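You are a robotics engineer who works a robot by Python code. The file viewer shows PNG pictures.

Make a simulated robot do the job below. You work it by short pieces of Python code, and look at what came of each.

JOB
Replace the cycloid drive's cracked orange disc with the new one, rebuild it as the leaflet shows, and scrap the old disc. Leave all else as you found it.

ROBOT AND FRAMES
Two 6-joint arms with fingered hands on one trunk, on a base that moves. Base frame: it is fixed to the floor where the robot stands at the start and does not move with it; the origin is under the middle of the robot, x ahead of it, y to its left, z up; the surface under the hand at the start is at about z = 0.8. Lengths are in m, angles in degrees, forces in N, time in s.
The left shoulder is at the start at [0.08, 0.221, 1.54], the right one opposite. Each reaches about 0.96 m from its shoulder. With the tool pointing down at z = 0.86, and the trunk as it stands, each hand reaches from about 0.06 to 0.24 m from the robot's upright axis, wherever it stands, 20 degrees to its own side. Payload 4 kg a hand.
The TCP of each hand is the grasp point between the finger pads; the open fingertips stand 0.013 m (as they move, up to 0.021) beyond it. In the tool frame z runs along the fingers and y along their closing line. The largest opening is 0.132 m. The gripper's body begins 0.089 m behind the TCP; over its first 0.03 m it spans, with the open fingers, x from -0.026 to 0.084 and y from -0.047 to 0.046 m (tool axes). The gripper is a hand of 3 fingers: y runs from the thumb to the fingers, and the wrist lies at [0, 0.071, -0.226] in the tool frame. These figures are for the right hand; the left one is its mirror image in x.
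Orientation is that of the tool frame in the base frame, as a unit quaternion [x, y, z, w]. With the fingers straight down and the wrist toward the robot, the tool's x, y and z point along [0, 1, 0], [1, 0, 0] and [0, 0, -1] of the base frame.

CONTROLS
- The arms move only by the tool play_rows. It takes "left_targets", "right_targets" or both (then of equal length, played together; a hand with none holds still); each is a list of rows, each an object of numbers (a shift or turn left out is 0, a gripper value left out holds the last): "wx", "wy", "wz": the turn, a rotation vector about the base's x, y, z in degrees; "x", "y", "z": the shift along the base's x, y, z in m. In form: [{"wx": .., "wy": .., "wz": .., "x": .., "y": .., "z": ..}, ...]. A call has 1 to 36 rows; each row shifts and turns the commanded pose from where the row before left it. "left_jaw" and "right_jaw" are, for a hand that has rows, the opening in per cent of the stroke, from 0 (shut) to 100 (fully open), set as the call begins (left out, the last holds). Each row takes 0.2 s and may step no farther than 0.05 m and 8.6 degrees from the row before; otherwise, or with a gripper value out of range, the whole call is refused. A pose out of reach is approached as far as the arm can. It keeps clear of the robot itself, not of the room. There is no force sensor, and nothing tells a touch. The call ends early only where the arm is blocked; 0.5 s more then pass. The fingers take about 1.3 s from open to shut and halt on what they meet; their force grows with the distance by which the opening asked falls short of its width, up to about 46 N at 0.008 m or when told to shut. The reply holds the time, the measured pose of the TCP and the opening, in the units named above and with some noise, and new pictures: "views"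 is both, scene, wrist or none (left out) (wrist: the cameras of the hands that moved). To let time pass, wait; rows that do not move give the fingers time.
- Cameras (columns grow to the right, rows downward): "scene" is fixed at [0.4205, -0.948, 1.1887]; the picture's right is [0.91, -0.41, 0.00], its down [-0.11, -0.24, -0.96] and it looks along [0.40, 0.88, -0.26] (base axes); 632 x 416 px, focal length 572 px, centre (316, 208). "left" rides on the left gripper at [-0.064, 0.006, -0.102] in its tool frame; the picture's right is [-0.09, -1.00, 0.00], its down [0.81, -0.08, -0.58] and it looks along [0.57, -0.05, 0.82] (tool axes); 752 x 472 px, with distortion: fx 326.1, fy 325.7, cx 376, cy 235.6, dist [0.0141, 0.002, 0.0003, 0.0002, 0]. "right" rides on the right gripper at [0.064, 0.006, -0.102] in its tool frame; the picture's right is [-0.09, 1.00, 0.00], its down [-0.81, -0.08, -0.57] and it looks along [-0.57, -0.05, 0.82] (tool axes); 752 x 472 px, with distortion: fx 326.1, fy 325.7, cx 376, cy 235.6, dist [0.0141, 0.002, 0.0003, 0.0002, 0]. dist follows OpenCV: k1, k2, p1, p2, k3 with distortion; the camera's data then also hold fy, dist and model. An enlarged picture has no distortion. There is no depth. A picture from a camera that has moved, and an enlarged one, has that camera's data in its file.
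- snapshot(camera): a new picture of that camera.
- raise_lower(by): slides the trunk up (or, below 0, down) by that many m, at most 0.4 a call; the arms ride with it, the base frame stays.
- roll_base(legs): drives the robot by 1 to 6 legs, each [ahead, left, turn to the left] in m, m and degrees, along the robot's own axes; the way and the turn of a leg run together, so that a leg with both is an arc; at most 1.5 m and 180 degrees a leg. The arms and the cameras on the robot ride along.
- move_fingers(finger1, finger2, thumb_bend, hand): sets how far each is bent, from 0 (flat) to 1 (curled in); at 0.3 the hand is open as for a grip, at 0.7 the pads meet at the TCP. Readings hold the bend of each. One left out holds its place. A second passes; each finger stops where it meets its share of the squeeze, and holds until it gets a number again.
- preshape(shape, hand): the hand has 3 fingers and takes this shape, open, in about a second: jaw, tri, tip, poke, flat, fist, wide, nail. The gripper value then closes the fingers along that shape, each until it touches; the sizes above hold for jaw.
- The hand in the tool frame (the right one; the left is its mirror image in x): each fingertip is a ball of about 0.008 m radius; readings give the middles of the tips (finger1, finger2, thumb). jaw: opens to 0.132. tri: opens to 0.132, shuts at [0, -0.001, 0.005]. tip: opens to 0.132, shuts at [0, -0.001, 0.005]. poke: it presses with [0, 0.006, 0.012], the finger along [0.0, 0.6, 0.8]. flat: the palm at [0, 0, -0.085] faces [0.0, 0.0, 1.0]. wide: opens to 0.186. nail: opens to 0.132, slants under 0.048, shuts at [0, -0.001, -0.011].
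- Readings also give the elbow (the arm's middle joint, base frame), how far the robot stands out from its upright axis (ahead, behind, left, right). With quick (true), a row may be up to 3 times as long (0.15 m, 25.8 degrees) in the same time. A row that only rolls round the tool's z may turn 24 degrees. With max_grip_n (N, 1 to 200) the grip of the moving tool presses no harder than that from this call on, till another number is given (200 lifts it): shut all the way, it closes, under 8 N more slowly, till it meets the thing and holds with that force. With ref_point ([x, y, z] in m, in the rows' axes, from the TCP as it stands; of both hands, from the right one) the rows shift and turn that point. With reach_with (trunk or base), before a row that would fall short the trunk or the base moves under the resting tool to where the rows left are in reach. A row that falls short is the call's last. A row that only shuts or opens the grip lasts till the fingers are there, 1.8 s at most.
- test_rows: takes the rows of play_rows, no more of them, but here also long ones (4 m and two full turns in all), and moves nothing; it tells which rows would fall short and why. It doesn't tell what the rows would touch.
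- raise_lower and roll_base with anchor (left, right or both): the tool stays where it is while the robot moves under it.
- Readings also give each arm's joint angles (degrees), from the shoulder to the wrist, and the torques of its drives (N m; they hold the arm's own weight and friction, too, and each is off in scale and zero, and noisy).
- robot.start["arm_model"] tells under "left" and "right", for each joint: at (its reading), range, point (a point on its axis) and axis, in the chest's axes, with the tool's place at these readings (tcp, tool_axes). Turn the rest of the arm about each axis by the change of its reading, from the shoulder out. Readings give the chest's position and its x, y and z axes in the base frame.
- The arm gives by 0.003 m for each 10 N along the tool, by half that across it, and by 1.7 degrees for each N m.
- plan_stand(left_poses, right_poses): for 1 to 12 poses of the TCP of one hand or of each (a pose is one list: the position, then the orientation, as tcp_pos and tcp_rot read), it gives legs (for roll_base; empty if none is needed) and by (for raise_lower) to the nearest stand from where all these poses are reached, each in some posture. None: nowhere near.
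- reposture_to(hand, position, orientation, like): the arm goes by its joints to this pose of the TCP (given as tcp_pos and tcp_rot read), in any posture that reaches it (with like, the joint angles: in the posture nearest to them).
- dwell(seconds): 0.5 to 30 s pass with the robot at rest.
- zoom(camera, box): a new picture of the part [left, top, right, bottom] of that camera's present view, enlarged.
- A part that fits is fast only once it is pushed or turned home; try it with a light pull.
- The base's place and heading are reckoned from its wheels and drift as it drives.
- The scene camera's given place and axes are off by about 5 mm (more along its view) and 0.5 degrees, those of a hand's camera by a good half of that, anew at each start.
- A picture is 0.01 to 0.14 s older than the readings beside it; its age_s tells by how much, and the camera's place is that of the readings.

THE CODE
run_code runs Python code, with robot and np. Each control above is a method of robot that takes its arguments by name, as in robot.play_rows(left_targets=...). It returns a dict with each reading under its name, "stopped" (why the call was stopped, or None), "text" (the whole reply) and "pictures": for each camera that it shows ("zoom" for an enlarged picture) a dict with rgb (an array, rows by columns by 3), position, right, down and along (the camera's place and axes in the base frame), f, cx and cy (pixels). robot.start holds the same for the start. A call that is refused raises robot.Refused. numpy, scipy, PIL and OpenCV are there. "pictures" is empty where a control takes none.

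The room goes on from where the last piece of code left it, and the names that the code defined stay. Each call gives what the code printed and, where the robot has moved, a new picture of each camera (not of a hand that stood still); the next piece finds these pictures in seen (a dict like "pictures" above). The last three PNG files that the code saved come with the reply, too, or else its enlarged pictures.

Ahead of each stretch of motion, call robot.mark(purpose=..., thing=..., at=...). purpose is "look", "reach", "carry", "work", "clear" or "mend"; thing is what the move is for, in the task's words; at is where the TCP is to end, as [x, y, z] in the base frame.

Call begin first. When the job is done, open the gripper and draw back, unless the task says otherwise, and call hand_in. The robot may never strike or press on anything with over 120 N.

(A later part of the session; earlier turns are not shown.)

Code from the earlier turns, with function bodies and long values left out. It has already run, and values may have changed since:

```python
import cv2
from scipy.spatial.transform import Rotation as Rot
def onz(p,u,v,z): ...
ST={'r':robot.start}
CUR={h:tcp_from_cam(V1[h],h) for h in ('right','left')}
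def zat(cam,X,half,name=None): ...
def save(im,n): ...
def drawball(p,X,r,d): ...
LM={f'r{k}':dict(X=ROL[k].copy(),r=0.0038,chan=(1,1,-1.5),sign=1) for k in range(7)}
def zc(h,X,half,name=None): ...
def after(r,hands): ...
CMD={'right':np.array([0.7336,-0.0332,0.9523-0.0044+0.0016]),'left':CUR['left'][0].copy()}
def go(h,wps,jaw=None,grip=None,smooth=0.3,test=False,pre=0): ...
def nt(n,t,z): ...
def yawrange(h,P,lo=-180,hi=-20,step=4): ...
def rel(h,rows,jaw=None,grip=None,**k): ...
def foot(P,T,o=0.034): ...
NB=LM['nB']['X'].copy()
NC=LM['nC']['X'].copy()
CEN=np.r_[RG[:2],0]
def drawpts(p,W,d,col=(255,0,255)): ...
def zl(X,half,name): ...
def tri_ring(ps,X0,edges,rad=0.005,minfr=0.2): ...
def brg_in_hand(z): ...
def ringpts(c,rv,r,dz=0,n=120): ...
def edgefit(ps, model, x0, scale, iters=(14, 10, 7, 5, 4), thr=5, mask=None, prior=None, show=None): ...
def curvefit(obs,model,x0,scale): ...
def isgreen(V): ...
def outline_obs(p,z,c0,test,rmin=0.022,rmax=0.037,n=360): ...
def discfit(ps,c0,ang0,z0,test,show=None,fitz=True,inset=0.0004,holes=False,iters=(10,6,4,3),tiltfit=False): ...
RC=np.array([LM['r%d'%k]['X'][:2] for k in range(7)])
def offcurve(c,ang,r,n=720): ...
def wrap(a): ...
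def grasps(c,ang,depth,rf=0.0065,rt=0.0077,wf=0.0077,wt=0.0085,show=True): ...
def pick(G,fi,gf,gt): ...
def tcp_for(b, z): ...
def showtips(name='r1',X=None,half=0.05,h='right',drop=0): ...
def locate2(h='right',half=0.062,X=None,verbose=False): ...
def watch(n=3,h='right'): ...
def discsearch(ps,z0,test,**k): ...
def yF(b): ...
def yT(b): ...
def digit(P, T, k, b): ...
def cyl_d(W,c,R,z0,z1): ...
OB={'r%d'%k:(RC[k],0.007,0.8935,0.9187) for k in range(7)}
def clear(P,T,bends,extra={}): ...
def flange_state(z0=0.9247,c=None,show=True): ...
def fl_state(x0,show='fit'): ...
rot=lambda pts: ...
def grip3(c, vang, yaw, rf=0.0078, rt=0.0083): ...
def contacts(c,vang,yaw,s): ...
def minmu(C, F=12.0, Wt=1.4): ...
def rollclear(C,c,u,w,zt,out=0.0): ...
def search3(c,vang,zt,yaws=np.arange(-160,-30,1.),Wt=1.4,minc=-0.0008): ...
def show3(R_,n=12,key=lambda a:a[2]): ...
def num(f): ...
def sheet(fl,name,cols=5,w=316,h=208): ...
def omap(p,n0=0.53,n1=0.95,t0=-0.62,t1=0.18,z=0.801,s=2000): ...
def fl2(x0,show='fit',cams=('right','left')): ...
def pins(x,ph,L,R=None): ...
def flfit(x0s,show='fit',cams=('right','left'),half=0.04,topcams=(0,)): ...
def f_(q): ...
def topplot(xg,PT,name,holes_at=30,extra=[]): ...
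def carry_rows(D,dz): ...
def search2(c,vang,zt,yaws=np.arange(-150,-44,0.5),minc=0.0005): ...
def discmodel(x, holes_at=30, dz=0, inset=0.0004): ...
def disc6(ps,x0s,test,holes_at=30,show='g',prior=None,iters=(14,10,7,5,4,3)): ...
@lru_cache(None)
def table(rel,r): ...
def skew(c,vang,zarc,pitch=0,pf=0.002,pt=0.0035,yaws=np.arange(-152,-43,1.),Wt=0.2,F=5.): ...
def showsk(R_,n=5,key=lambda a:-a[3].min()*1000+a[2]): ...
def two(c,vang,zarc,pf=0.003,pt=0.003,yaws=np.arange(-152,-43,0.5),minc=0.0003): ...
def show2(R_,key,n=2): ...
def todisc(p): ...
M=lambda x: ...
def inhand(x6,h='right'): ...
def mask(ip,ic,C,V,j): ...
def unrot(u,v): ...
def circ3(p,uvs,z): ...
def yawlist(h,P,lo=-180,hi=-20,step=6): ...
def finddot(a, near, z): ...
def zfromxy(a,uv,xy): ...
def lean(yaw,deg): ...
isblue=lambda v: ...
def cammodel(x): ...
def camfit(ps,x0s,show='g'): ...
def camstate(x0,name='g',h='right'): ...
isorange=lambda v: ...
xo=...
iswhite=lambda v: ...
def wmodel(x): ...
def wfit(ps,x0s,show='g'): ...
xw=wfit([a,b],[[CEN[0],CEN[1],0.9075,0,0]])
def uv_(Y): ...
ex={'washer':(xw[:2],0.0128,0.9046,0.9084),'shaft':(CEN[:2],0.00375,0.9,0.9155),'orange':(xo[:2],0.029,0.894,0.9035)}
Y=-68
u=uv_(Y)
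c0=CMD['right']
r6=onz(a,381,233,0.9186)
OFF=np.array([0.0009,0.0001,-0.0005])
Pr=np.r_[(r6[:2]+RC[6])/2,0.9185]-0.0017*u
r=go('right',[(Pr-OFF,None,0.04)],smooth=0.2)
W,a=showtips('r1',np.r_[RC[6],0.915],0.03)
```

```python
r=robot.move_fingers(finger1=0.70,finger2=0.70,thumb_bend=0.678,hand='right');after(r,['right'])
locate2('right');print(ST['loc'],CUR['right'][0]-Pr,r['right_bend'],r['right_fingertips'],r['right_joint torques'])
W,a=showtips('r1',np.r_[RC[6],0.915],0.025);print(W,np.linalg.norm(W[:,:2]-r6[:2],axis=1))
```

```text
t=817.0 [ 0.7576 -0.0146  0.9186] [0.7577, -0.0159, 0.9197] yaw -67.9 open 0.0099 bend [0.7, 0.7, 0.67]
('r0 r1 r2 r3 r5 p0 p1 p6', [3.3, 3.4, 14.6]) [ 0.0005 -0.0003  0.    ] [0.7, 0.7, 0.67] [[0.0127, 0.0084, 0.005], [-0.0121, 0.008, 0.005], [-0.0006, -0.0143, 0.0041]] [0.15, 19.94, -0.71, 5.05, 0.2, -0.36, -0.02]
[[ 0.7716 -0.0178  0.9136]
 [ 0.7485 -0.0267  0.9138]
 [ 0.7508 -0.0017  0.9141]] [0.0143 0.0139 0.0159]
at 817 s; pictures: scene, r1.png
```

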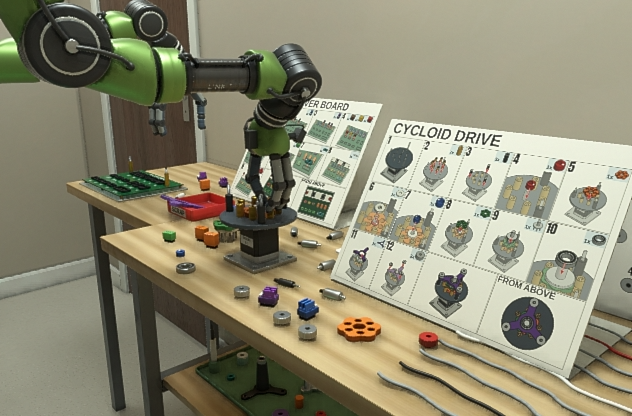

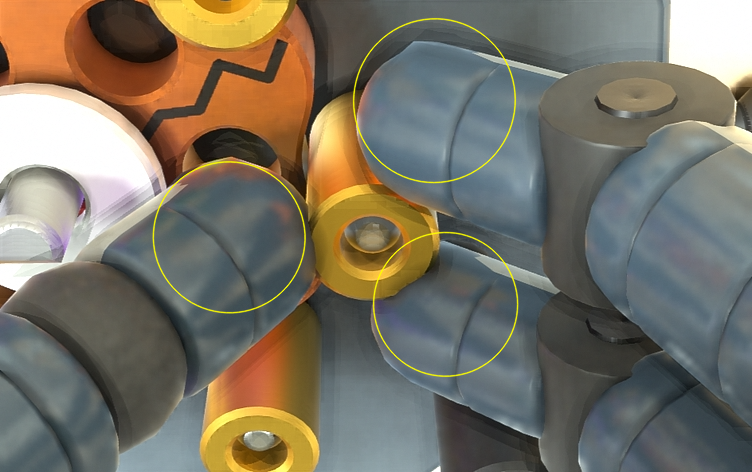

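```python
robot.mark(purpose='carry',thing='brass roller (waits on a stud)',at=[float(NC[0]),float(NC[1]),0.955])
def rmodel(x): return [ringpts(x[:3],x[3:5],0.007,-0.0006,n=80),ringpts(x[:3],x[3:5],0.00636,0,n=80),ringpts(x[:3],x[3:5],0.00393,0,n=60),ringpts(x[:3],x[3:5],0.007,-0.0245,n=80)]
isbrass=lambda v:(v[...,0]>v[...,2]+45)&(v[...,1]>0.55*v[...,0])
def rfit(ps,x0s,show='g',prior=None):
    def mask(ip,ic,C,V,j):
        n=len(j);k=V.shape[1]
        a_=V[np.arange(n),np.clip(j-10,0,k-1)];b_=V[np.arange(n),np.clip(j+10,0,k-1)]
        return isbrass(a_)|isbrass(b_)
    res=[edgefit(ps,rmodel,np.array(x0,float),[.001]*3+[.03]*2,iters=(10,7,5,4,3),thr=2.0,mask=mask,prior=prior) for x0 in x0s]
    res.sort(key=lambda a:-a[1])
    for x,n,N in res[:2]: print(x[:3],np.round(np.degrees(x[3:]),1),n,N)
    x=res[0][0];ims=[]
    for p in ps:
        im=p['rgb'].copy()
        for C_ in rmodel(x): drawpts(p,C_,im)
        ims.append(im)
    if show: save(np.vstack(ims),show)
    return x
r=rel('right',[dict(z=0.012)])
locate2('right');print(ST['loc'],CUR['right'][0]-Pr,r['right_bend'],r['right_fingertips'],r['right_joint torques'])
a=zc('right',np.r_[RC[6],0.925],0.025,'r1')
b=zl(np.r_[RC[6],0.915],0.04,'l1')
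```

```text
t=817.8 [ 0.7544 -0.0144  0.9295] [0.7559, -0.0148, 0.9298] yaw -67.8 open 0.01 bend [0.7, 0.7, 0.67]
('r0 r1 r2 r3 r5 p0 p1 p2', [1.5, 1.7, 3.6]) [-0.0005 -0.0003  0.0117] [0.7, 0.7, 0.67] [[0.0127, 0.0084, 0.005], [-0.0115, 0.0079, 0.004], [-0.0006, -0.0143, 0.0041]] [1.05, 19.91, -0.57, 5.7, 0.29, -0.58, 0.13]
at 818 s; pictures: scene, right, r1.png, l1.png
```

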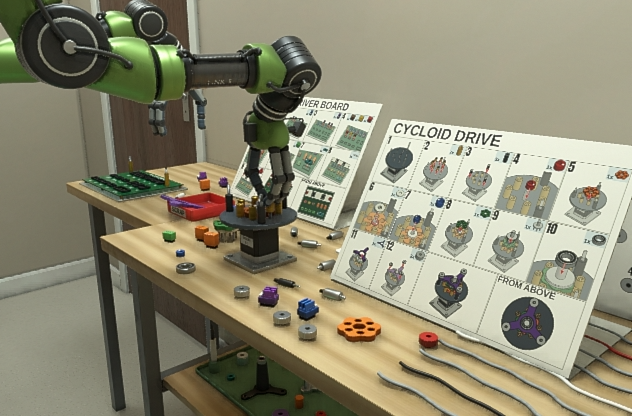

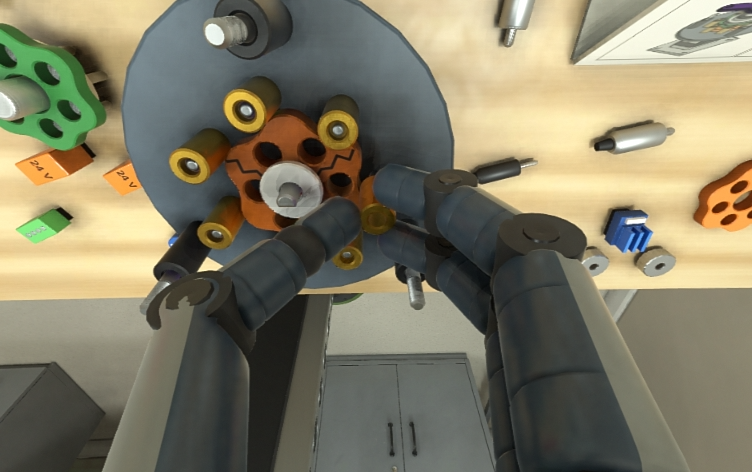

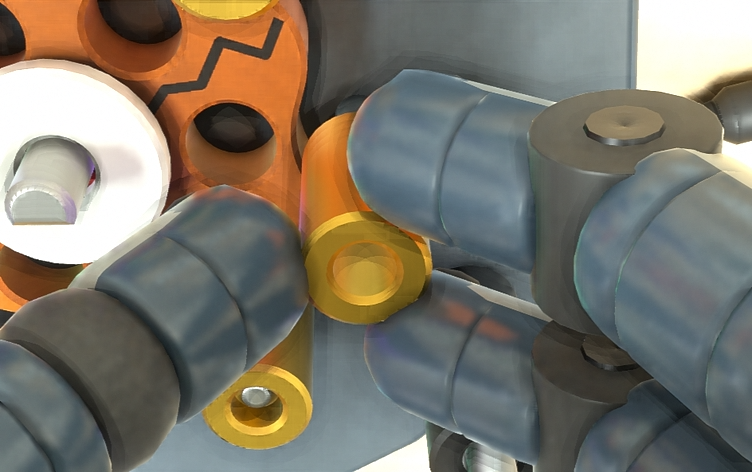

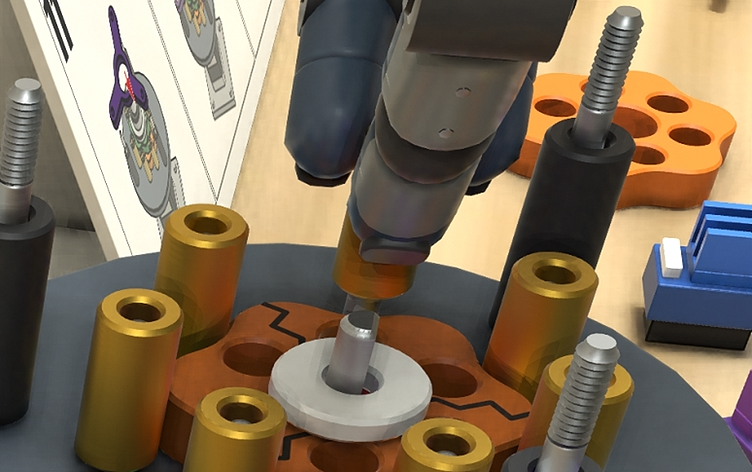

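```python
locate2('left');b=zc('left',np.r_[RC[6],0.915],0.03)
xr=rfit([a,b],[[RC[6][0],RC[6][1],z,0,0] for z in (0.929,0.930,0.931)],show='g0')
P0,T0=CUR['right'];hold=xr[:3]-P0;print('top rel TCP',hold)
Pt=np.r_[NC[:2],0.9465+0.003+0.0252]-hold
print(Pt,NC,LM['sC']['X'])
c0=CMD['right']
r=go('right',[(c0+[0,0,0.022],None,0.12),(np.r_[(c0[:2]+0.55*((Pt-OFF)[:2]-c0[:2])),Pt[2]+0.002],None,0.2),(Pt-OFF,None,0.15)],smooth=0.2)
locate2('right');print(ST['loc'],CUR['right'][0]-Pt,r['right_bend'],r['right_fingertips'],r['right_joint torques'])
a=zc('right',np.r_[NC[:2],0.96],0.028,'r1')
locate2('left');print(ST['loc']);b=zc('left',np.r_[NC[:2],0.955],0.025)
xr=rfit([a,b],[[NC[0],NC[1],z,0,0] for z in (0.973,0.9747)])
R_=Rot.from_rotvec([xr[3],xr[4],0]).as_matrix();bot=xr[:3]+R_@[0,0,-0.0252];print('bottom',bot,bot[:2]-NC[:2])
```

```text
[ 0.7561 -0.0159  0.931 ] [-0.3  0.9] 142 213
[ 0.7561 -0.0159  0.931 ] [-0.3  0.9] 141 211
top rel TCP [ 0.0004 -0.0013  0.0008]
[0.7026 0.0604 0.9739] [0.703  0.0591 0.949 ] [0.7028 0.0593 0.9464]
  t=819.4 [0.7027 0.0604 0.9726] [0.7036, 0.059, 0.9735] yaw -67.9 open 0.01 bend [0.7, 0.7, 0.67]
('r0 r1 r2 r3 r4 r5 sA p0 p1 p2 p3 p4 p5 p6', [1.2, 1.4, 1.9]) [ 0.0002  0.0003 -0.0005] [0.7, 0.7, 0.67] [[0.0119, 0.0088, 0.0051], [-0.0115, 0.0079, 0.004], [-0.0006, -0.0143, 0.0041]] [-0.08, 16.86, 0.04, 5.4, 0.29, -0.11, 0.04]
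('r0 r1 r2 r3 r4 r5 sB', [0.8, 1.1, 1.3])
[0.7033 0.0595 0.9743] [-1.2  3.7] 164 251
[0.7031 0.0595 0.9741] [-1.5  3. ] 153 245
bottom [0.7017 0.059  0.9492] [-0.0013 -0.0002]
at 819 s; pictures: scene, right, g0.png, r1.png, g.png
```

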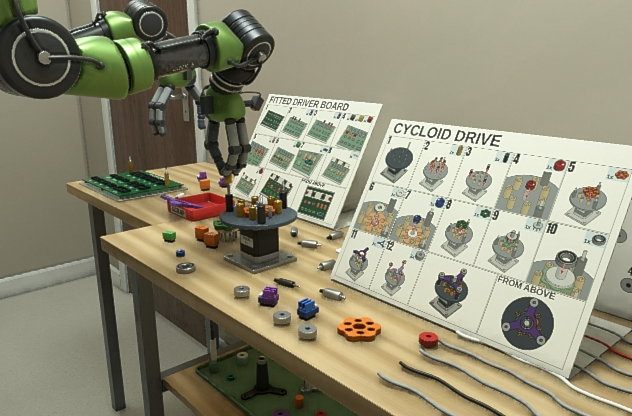

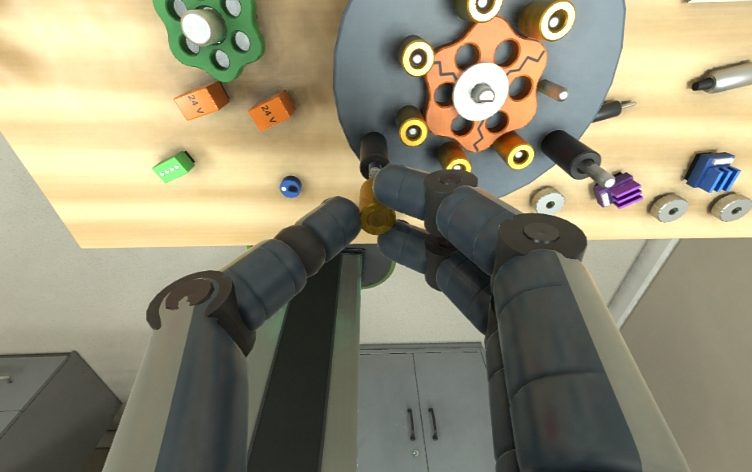

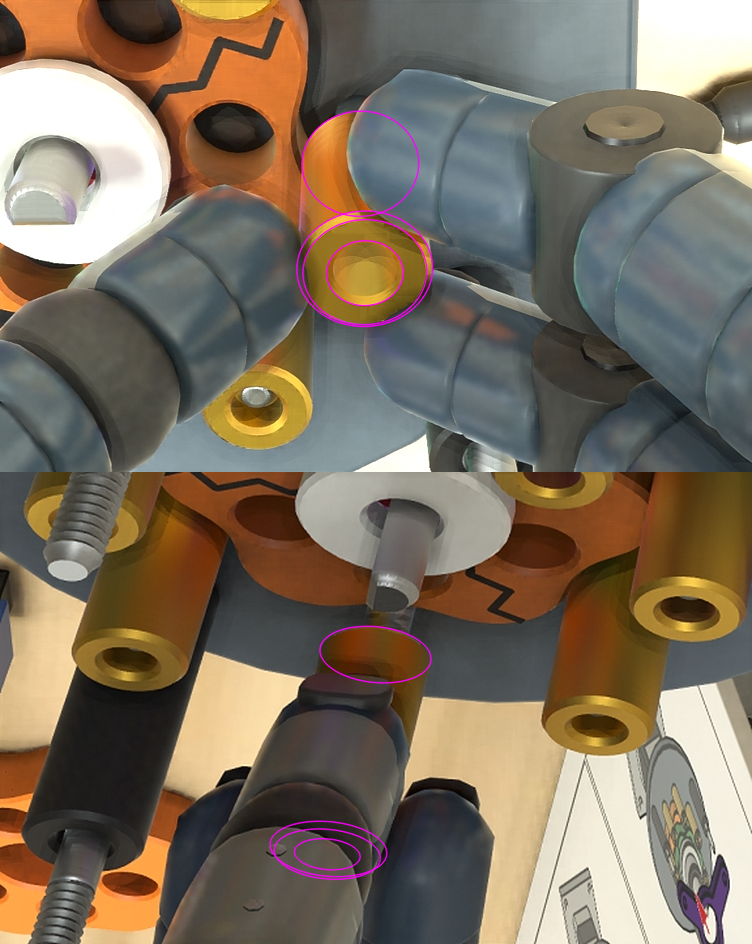

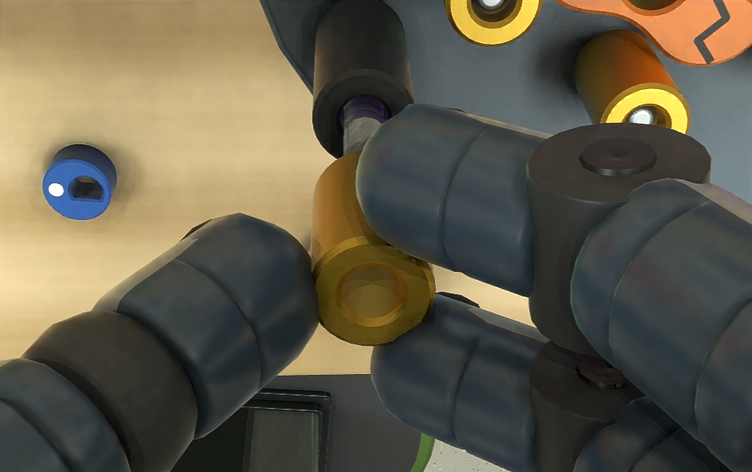

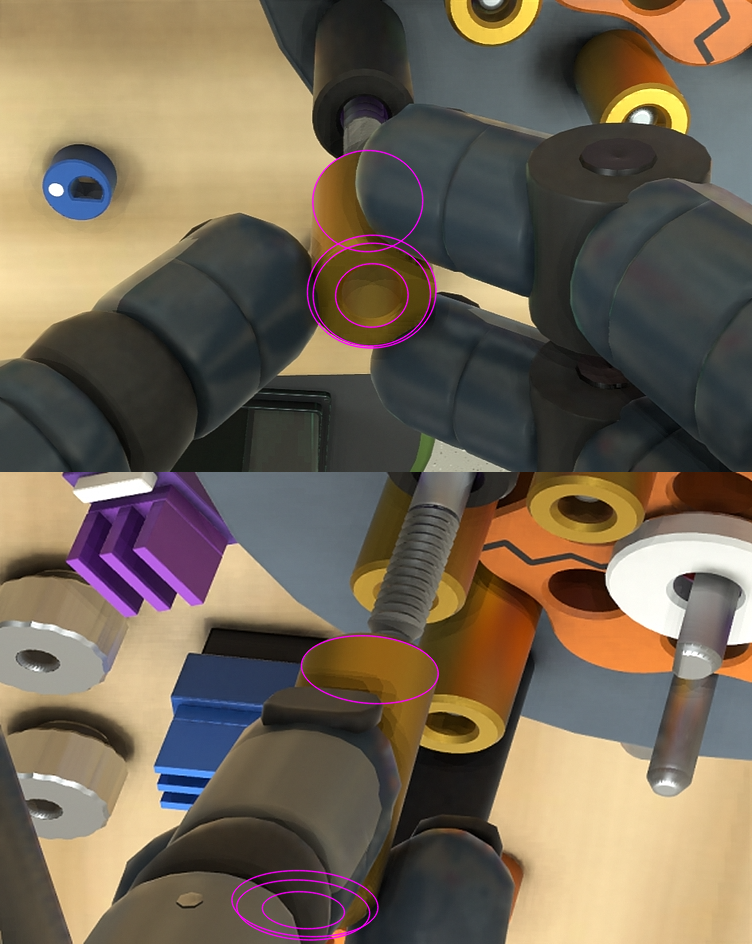

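```python
r=rel('right',[dict(x=0.0009,y=0.0002,z=-0.001),dict(z=-0.005),dict(x=-0.0005,z=-0.007),dict(x=-0.0004,y=-0.0002,z=-0.007)])
locate2('right');print(ST['loc'],CUR['right'][0]-Pt,r['right_bend'],r['right_fingertips'],r['right_joint torques'])
a=zc('right',np.r_[NC[:2],0.945],0.028,'r1')
b=zl(np.r_[NC[:2],0.94],0.03,'l1')
```

```text
t=820.6 [0.7039 0.061  0.9539] [0.7028, 0.0601, 0.9541] yaw -67.9 open 0.01 bend [0.7, 0.7, 0.67]
('r0 r1 r2 r3 r5 sA p0 p1 p2 p3 p5 p6', [1.4, 1.8, 2.4]) [ 0.0004  0.0007 -0.0198] [0.7, 0.7, 0.67] [[0.0119, 0.0088, 0.0051], [-0.0115, 0.0079, 0.004], [-0.0006, -0.0143, 0.0041]] [0.16, 16.78, -0.59, 5.54, 0.18, -0.12, -0.04]
at 821 s; pictures: scene, right, r1.png, l1.png
```

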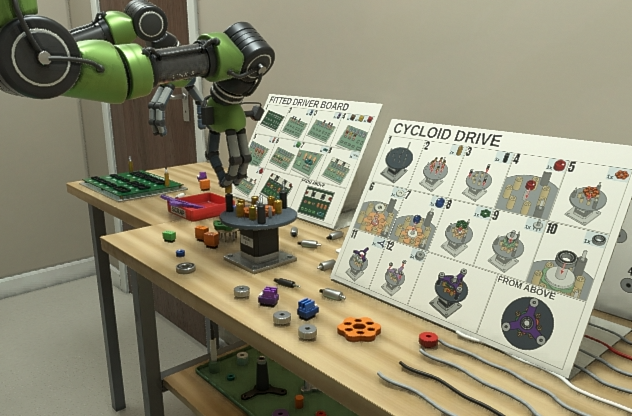

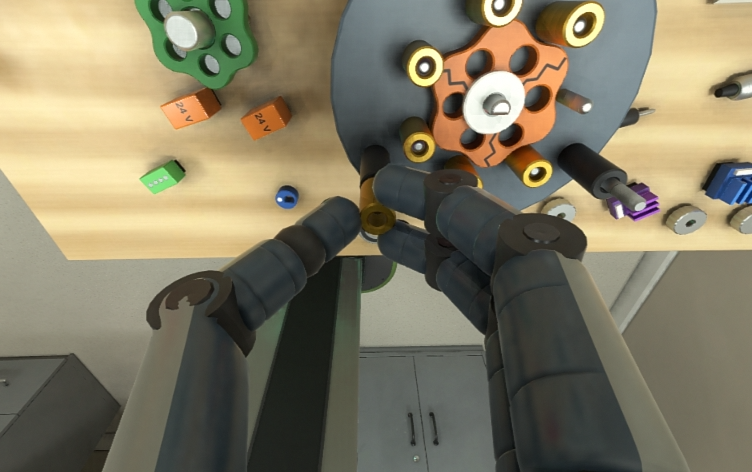

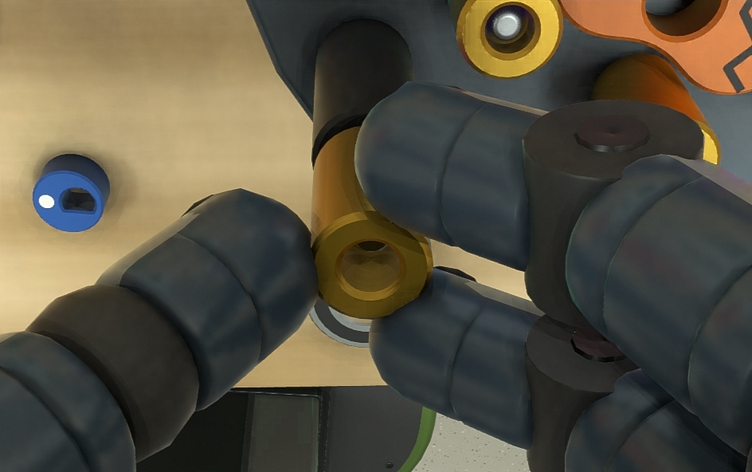

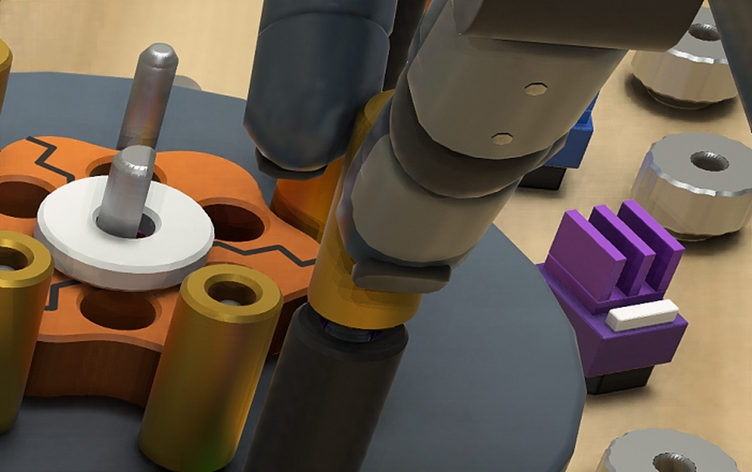

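```python
robot.mark(purpose='clear',thing='brass roller',at=CUR['right'][0].tolist())
r=robot.preshape(shape='nail',hand='right');after(r,['right'])
print(r['right_fingertips'])
Y=-73.3;u=uv_(Y)
Pw=np.r_[xw[:2],0.9025]
robot.mark(purpose='reach',thing='white washer',at=Pw.tolist())
OFF=np.array([0.0009,0.0005,-0.0005])
c0=CMD['right']
r=go('right',[(c0+[0,0,0.022],None,0.12),(np.r_[(Pw-OFF)[:2],0.975],Y,0.1),(np.r_[(Pw-OFF)[:2],0.96],Y,0.03)],jaw=0.036,grip=5,smooth=0.25)
locate2('right');print(ST['loc'],CUR['right'][0]-Pw,r['right_bend'],r['right_fingertips'],r['right_joint torques'])
b=zl(np.r_[CEN[:2],0.95],0.06,'l1')
c=zat('scene',np.r_[CEN[:2],0.96],0.08,'s1')
```

```text
t=821.5 [0.7037 0.0609 0.9538] [0.7026, 0.06, 0.9541] yaw -67.9 open 0.1315 bend [0.32, 0.32, 0.3]
[[0.0122, 0.0699, 0.0068], [-0.0114, 0.0695, 0.0069], [0.0001, -0.0745, 0.0057]]
  t=823.6 [0.7461 0.0195 0.9599] [0.7464, 0.0185, 0.9608] yaw -73.0 open 0.0361 bend [0.64, 0.64, 0.48]
('r0 r1 r2 r3 r4 r5 p0 p1 p2 p3 p4 p5 p6', [1.6, 3.5, 3.7]) [-0.0002  0.0004  0.0576] [0.64, 0.64, 0.48] [[0.0121, 0.0267, -0.0108], [-0.0122, 0.026, -0.0105], [-0.0007, -0.0272, -0.0125]] [0.18, 18.76, -0.48, 5.41, 0.22, -0.19, -0.08]
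at 824 s; pictures: scene, right, l1.png, s1.png
```

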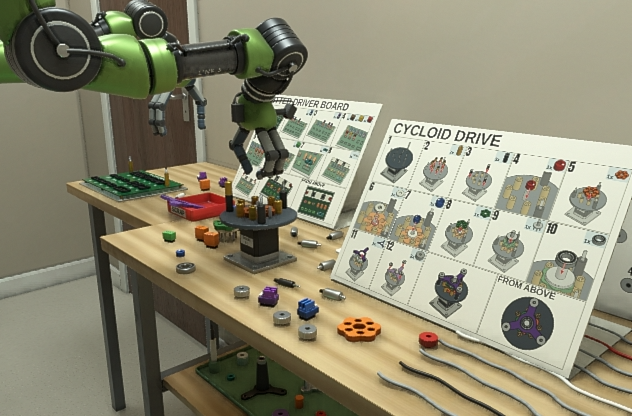

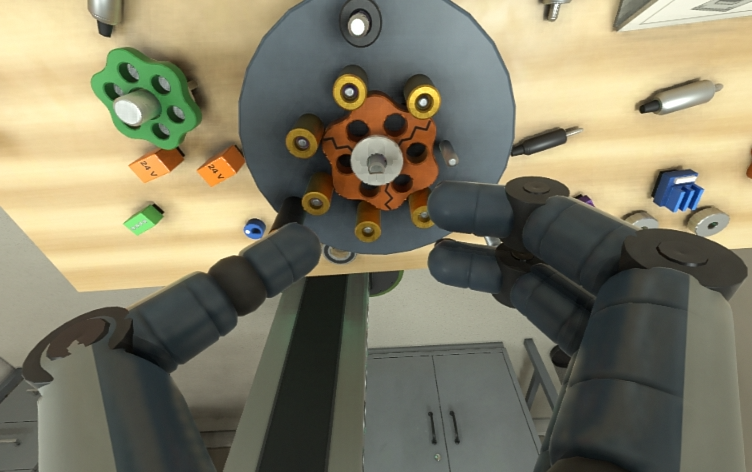

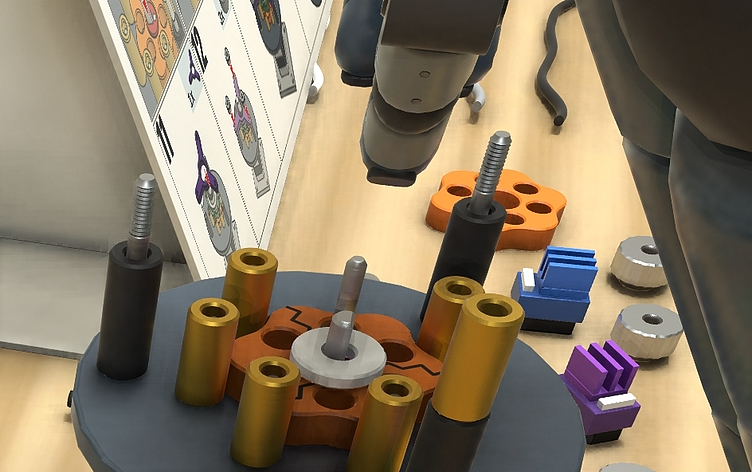

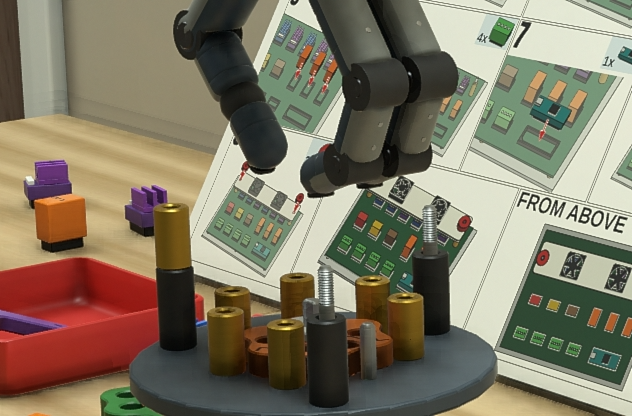

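```python
P0,T0=CUR['right'];W=P0+np.array(ST['r']['right_fingertips'])@T0.T;print(W)
c=zat('scene',W[1:].mean(0),0.03);im=c['rgb'].copy();save(cv2.resize(np.clip(im*1.5,0,255).astype(np.uint8),None,fx=1.6,fy=1.6,interpolation=cv2.INTER_CUBIC),'s1')
a=zc('right',P0+T0@[0,0,-0.01],0.03);im=np.clip(a['rgb']*1.5,0,255).astype(np.uint8)
for w in W: drawball(a,w,0.008,im)
save(im,'r1')
b=zc('left',W[2],0.022);im=np.clip(b['rgb']*1.5,0,255).astype(np.uint8)
for w in W: drawball(b,w,0.008,im)
save(np.ascontiguousarray(np.rot90(im,2)),'l1')
```

```text
[[ 0.765  -0.0026  0.9707]
 [ 0.7416 -0.009   0.9706]
 [ 0.7371  0.0453  0.9726]]
at 824 s; pictures: s1.png, r1.png, l1.png
```

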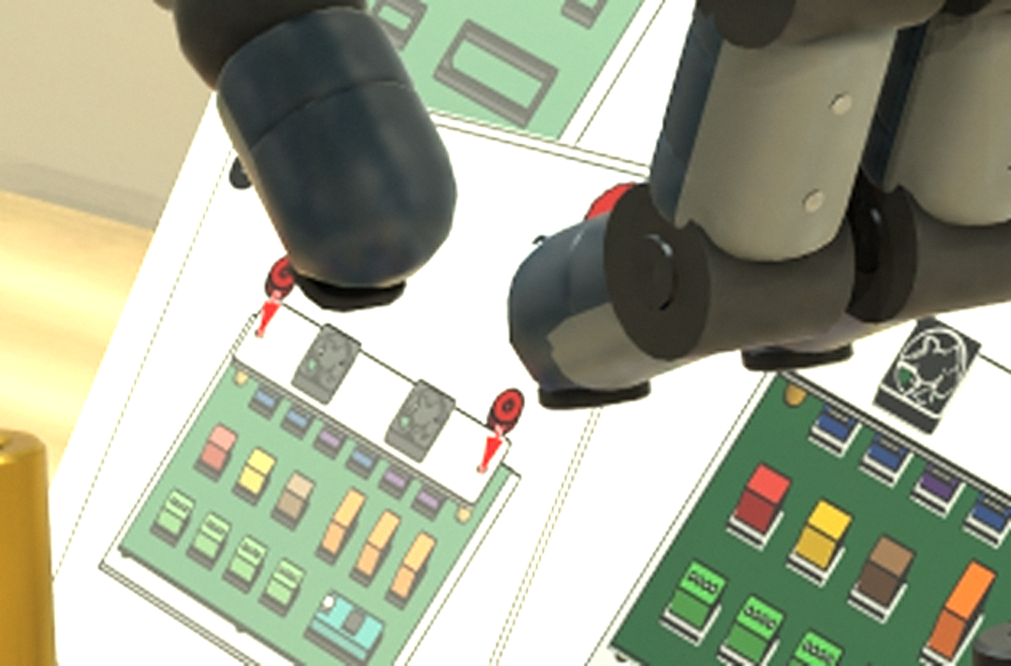

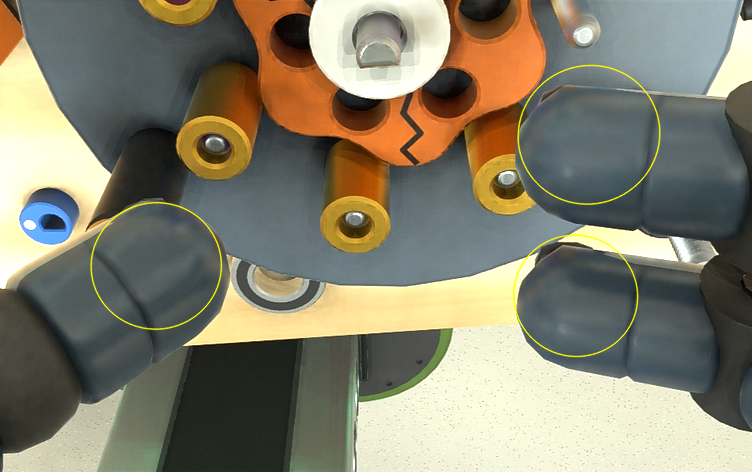

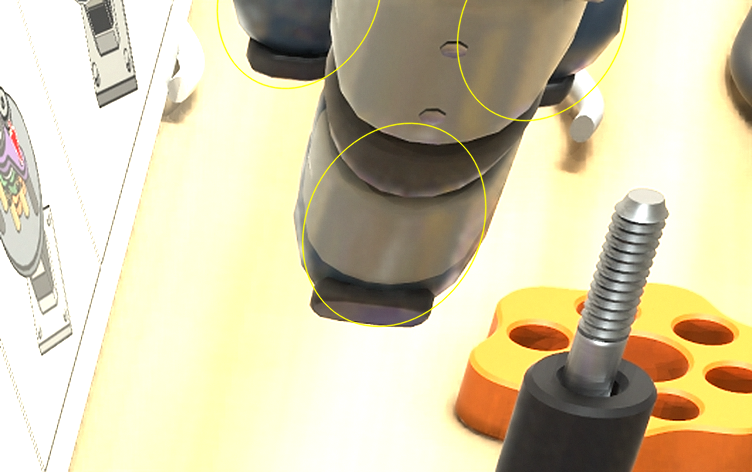

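```python
a=zc('right',np.r_[CEN[:2],0.905],0.035);locate2('left');b=zc('left',np.r_[CEN[:2],0.905],0.03)
xw=wfit([a,b],[[CEN[0],CEN[1],0.9085,0,0]],show=None)
w_=np.array([-u[1],u[0],0])
print('washer lateral, along',(xw[:2]-CEN[:2])@w_[:2],(xw[:2]-CEN[:2])@u[:2])
print('off',CUR['right'][0]-CMD['right'])
OFF=np.array([0.0007,0.0009,-0.0005])
Pw=np.r_[CEN[:2],0.8995]+u*((xw[:2]-CEN[:2])@u[:2]-0.0018)+w_*0.0004
r=go('right',[(Pw-OFF+[0,0,0.0135],lean(-73.6,1.7),0.06)],jaw=0.030,smooth=0.3)
locate2('right');print(ST['loc'],CUR['right'][0]-Pw,r['right_bend'],r['right_fingertips'],r['right_joint torques'])
W,a=showtips('r1',np.r_[CEN[:2],0.915],0.04);print(W,(W-np.r_[CEN[:2],0])@w_,(W-np.r_[CEN[:2],0])@u)
b=zl(np.r_[CEN[:2],0.915],0.035,'l1')
```

```text
[0.7459 0.0185 0.9086] [-0.  -0.8] 237 352
washer lateral, along 7.961813665878554e-06 0.0002339500678654443
off [0.0007 0.0009 0.0001]
  t=825.3 [0.7462 0.0207 0.9129] [0.7479, 0.0201, 0.9139] yaw -73.3 open 0.0301 bend [0.66, 0.66, 0.48]
('r0 r1 r2 r4 p0 p1 p2', [1.4, 1.4, 2.6]) [0.0003 0.0001 0.0136] [0.66, 0.66, 0.48] [[0.0121, 0.0238, -0.0103], [-0.0119, 0.0223, -0.0108], [0.0001, -0.0254, -0.0118]] [0.98, 18.68, -0.61, 5.37, 0.14, -0.31, 0.01]
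[[ 0.7645  0.0014  0.924 ]
 [ 0.7411 -0.004   0.9246]
 [ 0.7388  0.0451  0.9241]] [ 0.0129 -0.0111  0.0009] [ 0.0219  0.0204 -0.0273]
at 825 s; pictures: scene, right, r1.png, l1.png
```

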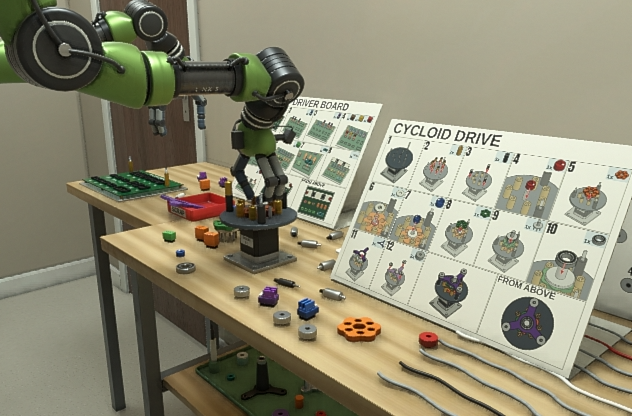

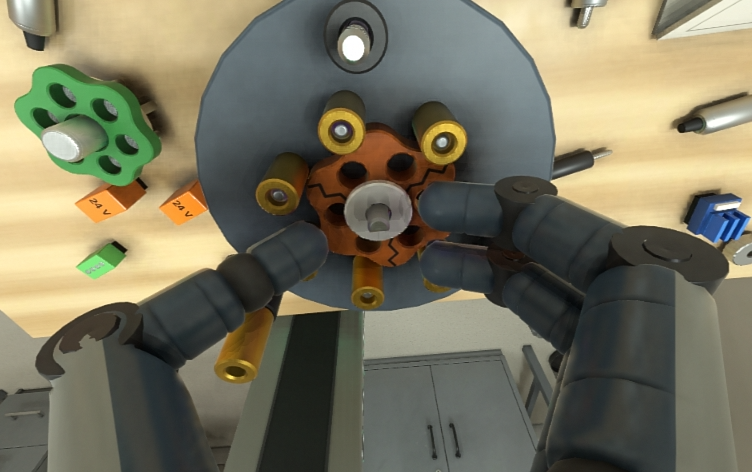

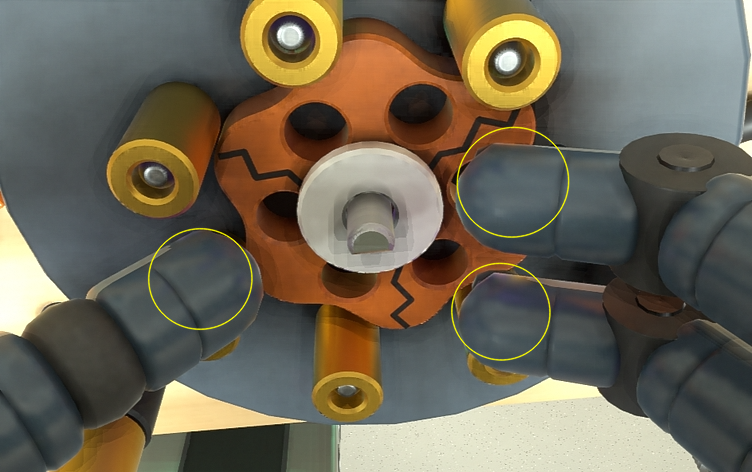

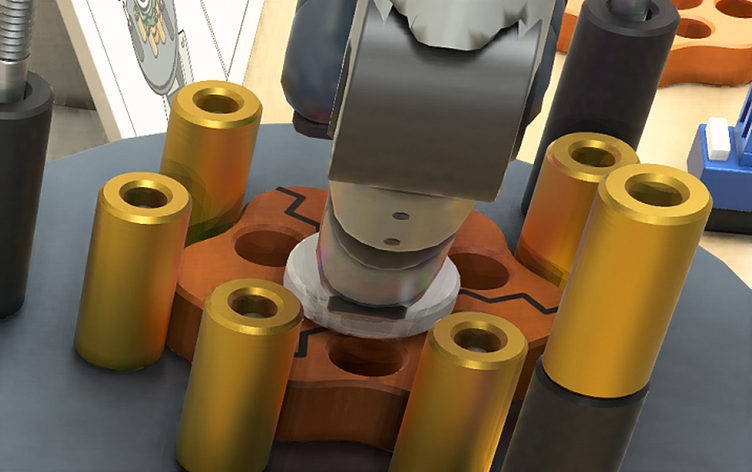

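```python
d=-0.0007*w_+0.0007*u
r=rel('right',[dict(x=d[0],y=d[1],z=-0.002),dict(z=-0.006),dict(z=-0.004),dict(z=-0.002)])
locate2('right');print(ST['loc'],CUR['right'][0]-CMD['right'],r['right_bend'],r['right_fingertips'],r['right_joint torques'])
W,a=showtips('r1',np.r_[CEN[:2],0.91],0.035);print(W,(W-np.r_[CEN[:2],0])@w_,(W-np.r_[CEN[:2],0])@u)
b=zl(np.r_[CEN[:2],0.91],0.035,'l1')
```

```text
t=826.5 [0.7469 0.0191 0.9004] [0.7462, 0.0188, 0.9002] yaw -73.3 open 0.0302 bend [0.66, 0.66, 0.48]
('r0 r1 r2 r4 r5 p0 p1 p2', [3.1, 4.1, 4.2]) [0.0015 0.0006 0.0012] [0.66, 0.66, 0.48] [[0.0121, 0.0238, -0.0103], [-0.0119, 0.0223, -0.0108], [0.0, -0.0238, -0.0123]] [1.33, 16.69, -0.66, 4.35, -0.09, -0.21, -0.01]
[[ 0.7645  0.0001  0.9116]
 [ 0.7411 -0.0053  0.9122]
 [ 0.7393  0.0423  0.9124]] [ 0.0125 -0.0115  0.0005] [ 0.0232  0.0217 -0.0244]
at 826 s; pictures: scene, right, r1.png, l1.png
```

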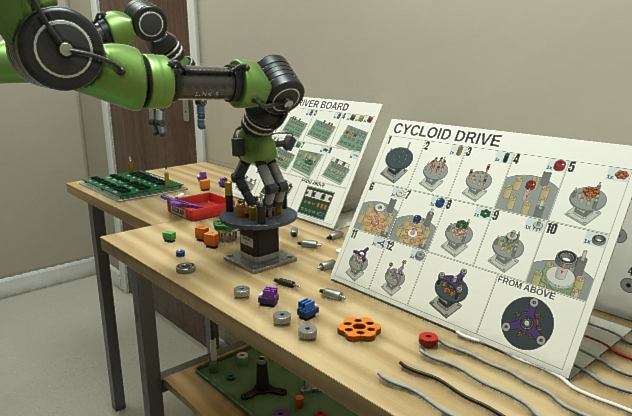

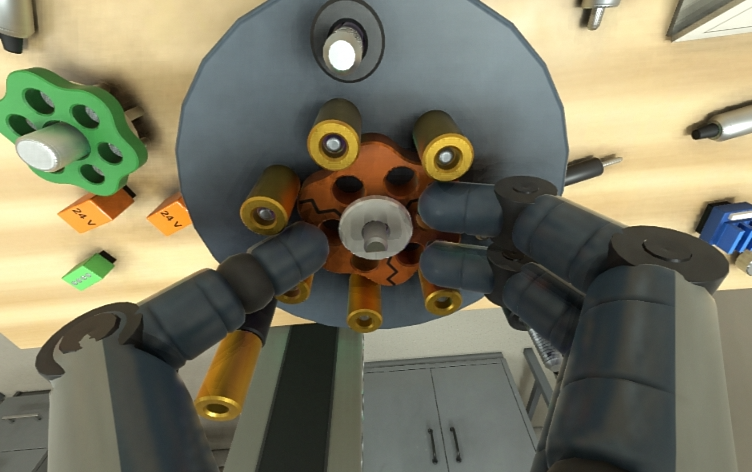

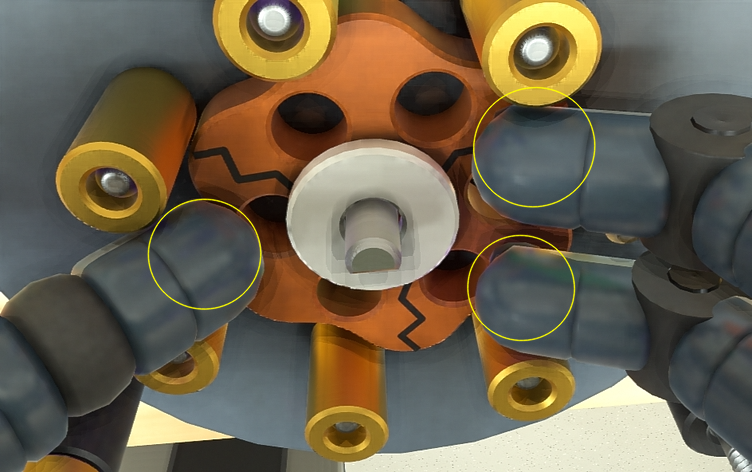

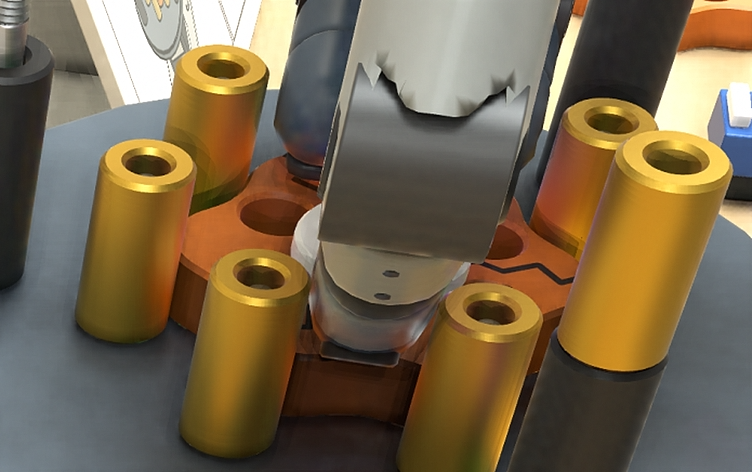

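```python
r=rel('right',[{}],jaw=0.012,grip=5)
locate2('right');print(ST['loc'],CUR['right'][0]-CMD['right'],r['right_bend'],r['right_fingertips'],r['right_joint torques'])
W,a=showtips('r1',np.r_[CEN[:2],0.91],0.03);print(W,(W-np.r_[CEN[:2],0])@w_,(W-np.r_[CEN[:2],0])@u)
b=zl(np.r_[CEN[:2],0.91],0.035,'l1')
```

```text
t=827.6 [0.746  0.0178 0.9   ] [0.7467, 0.0176, 0.8992] yaw -73.3 open 0.0173 bend [0.71, 0.71, 0.5]
('r0 r1 r2 r5 p0 p1 p2', [1.7, 1.8, 1.9]) [ 0.0013 -0.0001 -0.0005] [0.71, 0.71, 0.5] [[0.0114, 0.0146, -0.0114], [-0.0116, 0.0155, -0.0116], [-0.001, -0.0155, -0.0135]] [-0.19, 17.99, -0.38, 5.27, 0.21, -0.46, 0.1]
[[0.761  0.0081 0.9107]
 [0.7392 0.0006 0.9111]
 [0.7404 0.0334 0.9121]] [ 0.0114 -0.0116 -0.001 ] [ 0.0146  0.0155 -0.0156]
at 828 s; pictures: scene, right, r1.png, l1.png
```

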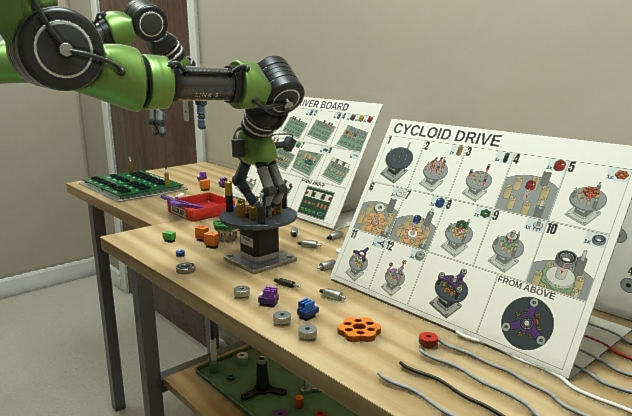

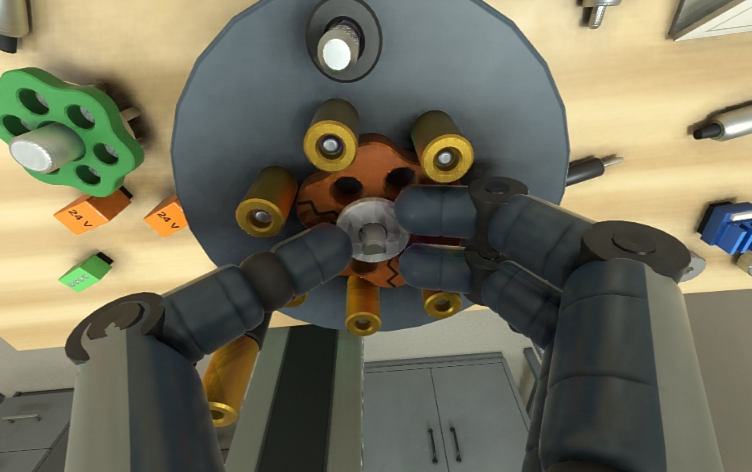

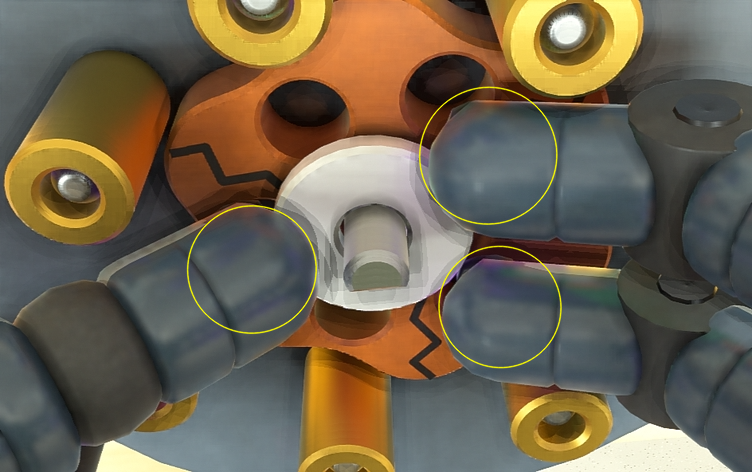

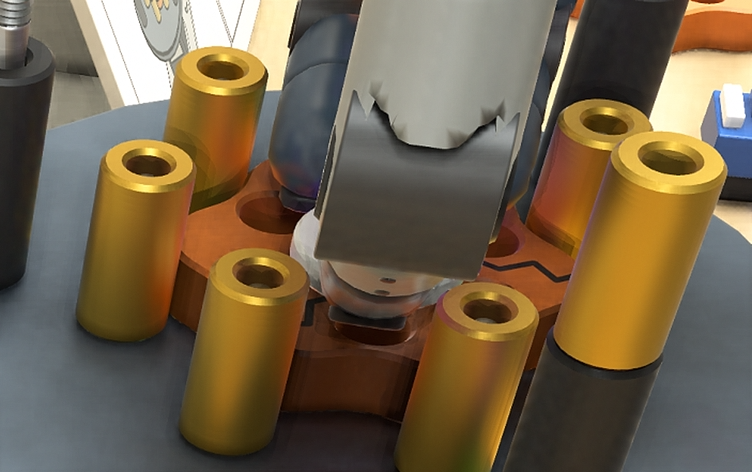

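```python
robot.mark(purpose='carry',thing='white washer',at=[float(NB[0]),float(NB[1]),0.93])
r=rel('right',[dict(z=0.006)])
locate2('right');print(ST['loc'],CUR['right'][0]-CMD['right'],r['right_bend'],r['right_fingertips'],r['right_joint torques'])
W,a=showtips('r1',np.r_[CEN[:2],0.912],0.03);print(W,(W-np.r_[CEN[:2],0])@w_,(W-np.r_[CEN[:2],0])@u)
locate2('left');b=zc('left',np.r_[CEN[:2],0.91],0.03);save(np.ascontiguousarray(np.rot90(b['rgb'],2)),'l1')
xw1=wfit([a,b],[[CEN[0],CEN[1],z,0,0] for z in (0.9085,0.911,0.9135)])
```

```text
t=828.4 [0.7468 0.0187 0.904 ] [0.7475, 0.0175, 0.9042] yaw -73.4 open 0.0157 bend [0.71, 0.71, 0.51]
('r0 r1 r2 p0 p1 p2', [1.4, 1.5, 2.1]) [ 0.0014 -0.0001 -0.0008] [0.71, 0.71, 0.51] [[0.0114, 0.0146, -0.0114], [-0.0115, 0.0152, -0.011], [-0.0002, -0.0152, -0.014]] [-0.75, 19.22, -0.44, 5.39, 0.45, -0.54, 0.09]
[[0.761  0.0081 0.9165]
 [0.7393 0.001  0.9162]
 [0.7414 0.0334 0.9182]] [ 0.0115 -0.0114 -0.0001] [ 0.0145  0.0151 -0.0153]
[0.7457 0.0191 0.9131] [-0.7  1.2] 139 202
[0.7457 0.0191 0.9131] [-0.7  1.2] 137 200
at 828 s; pictures: scene, right, r1.png, l1.png, g.png
```

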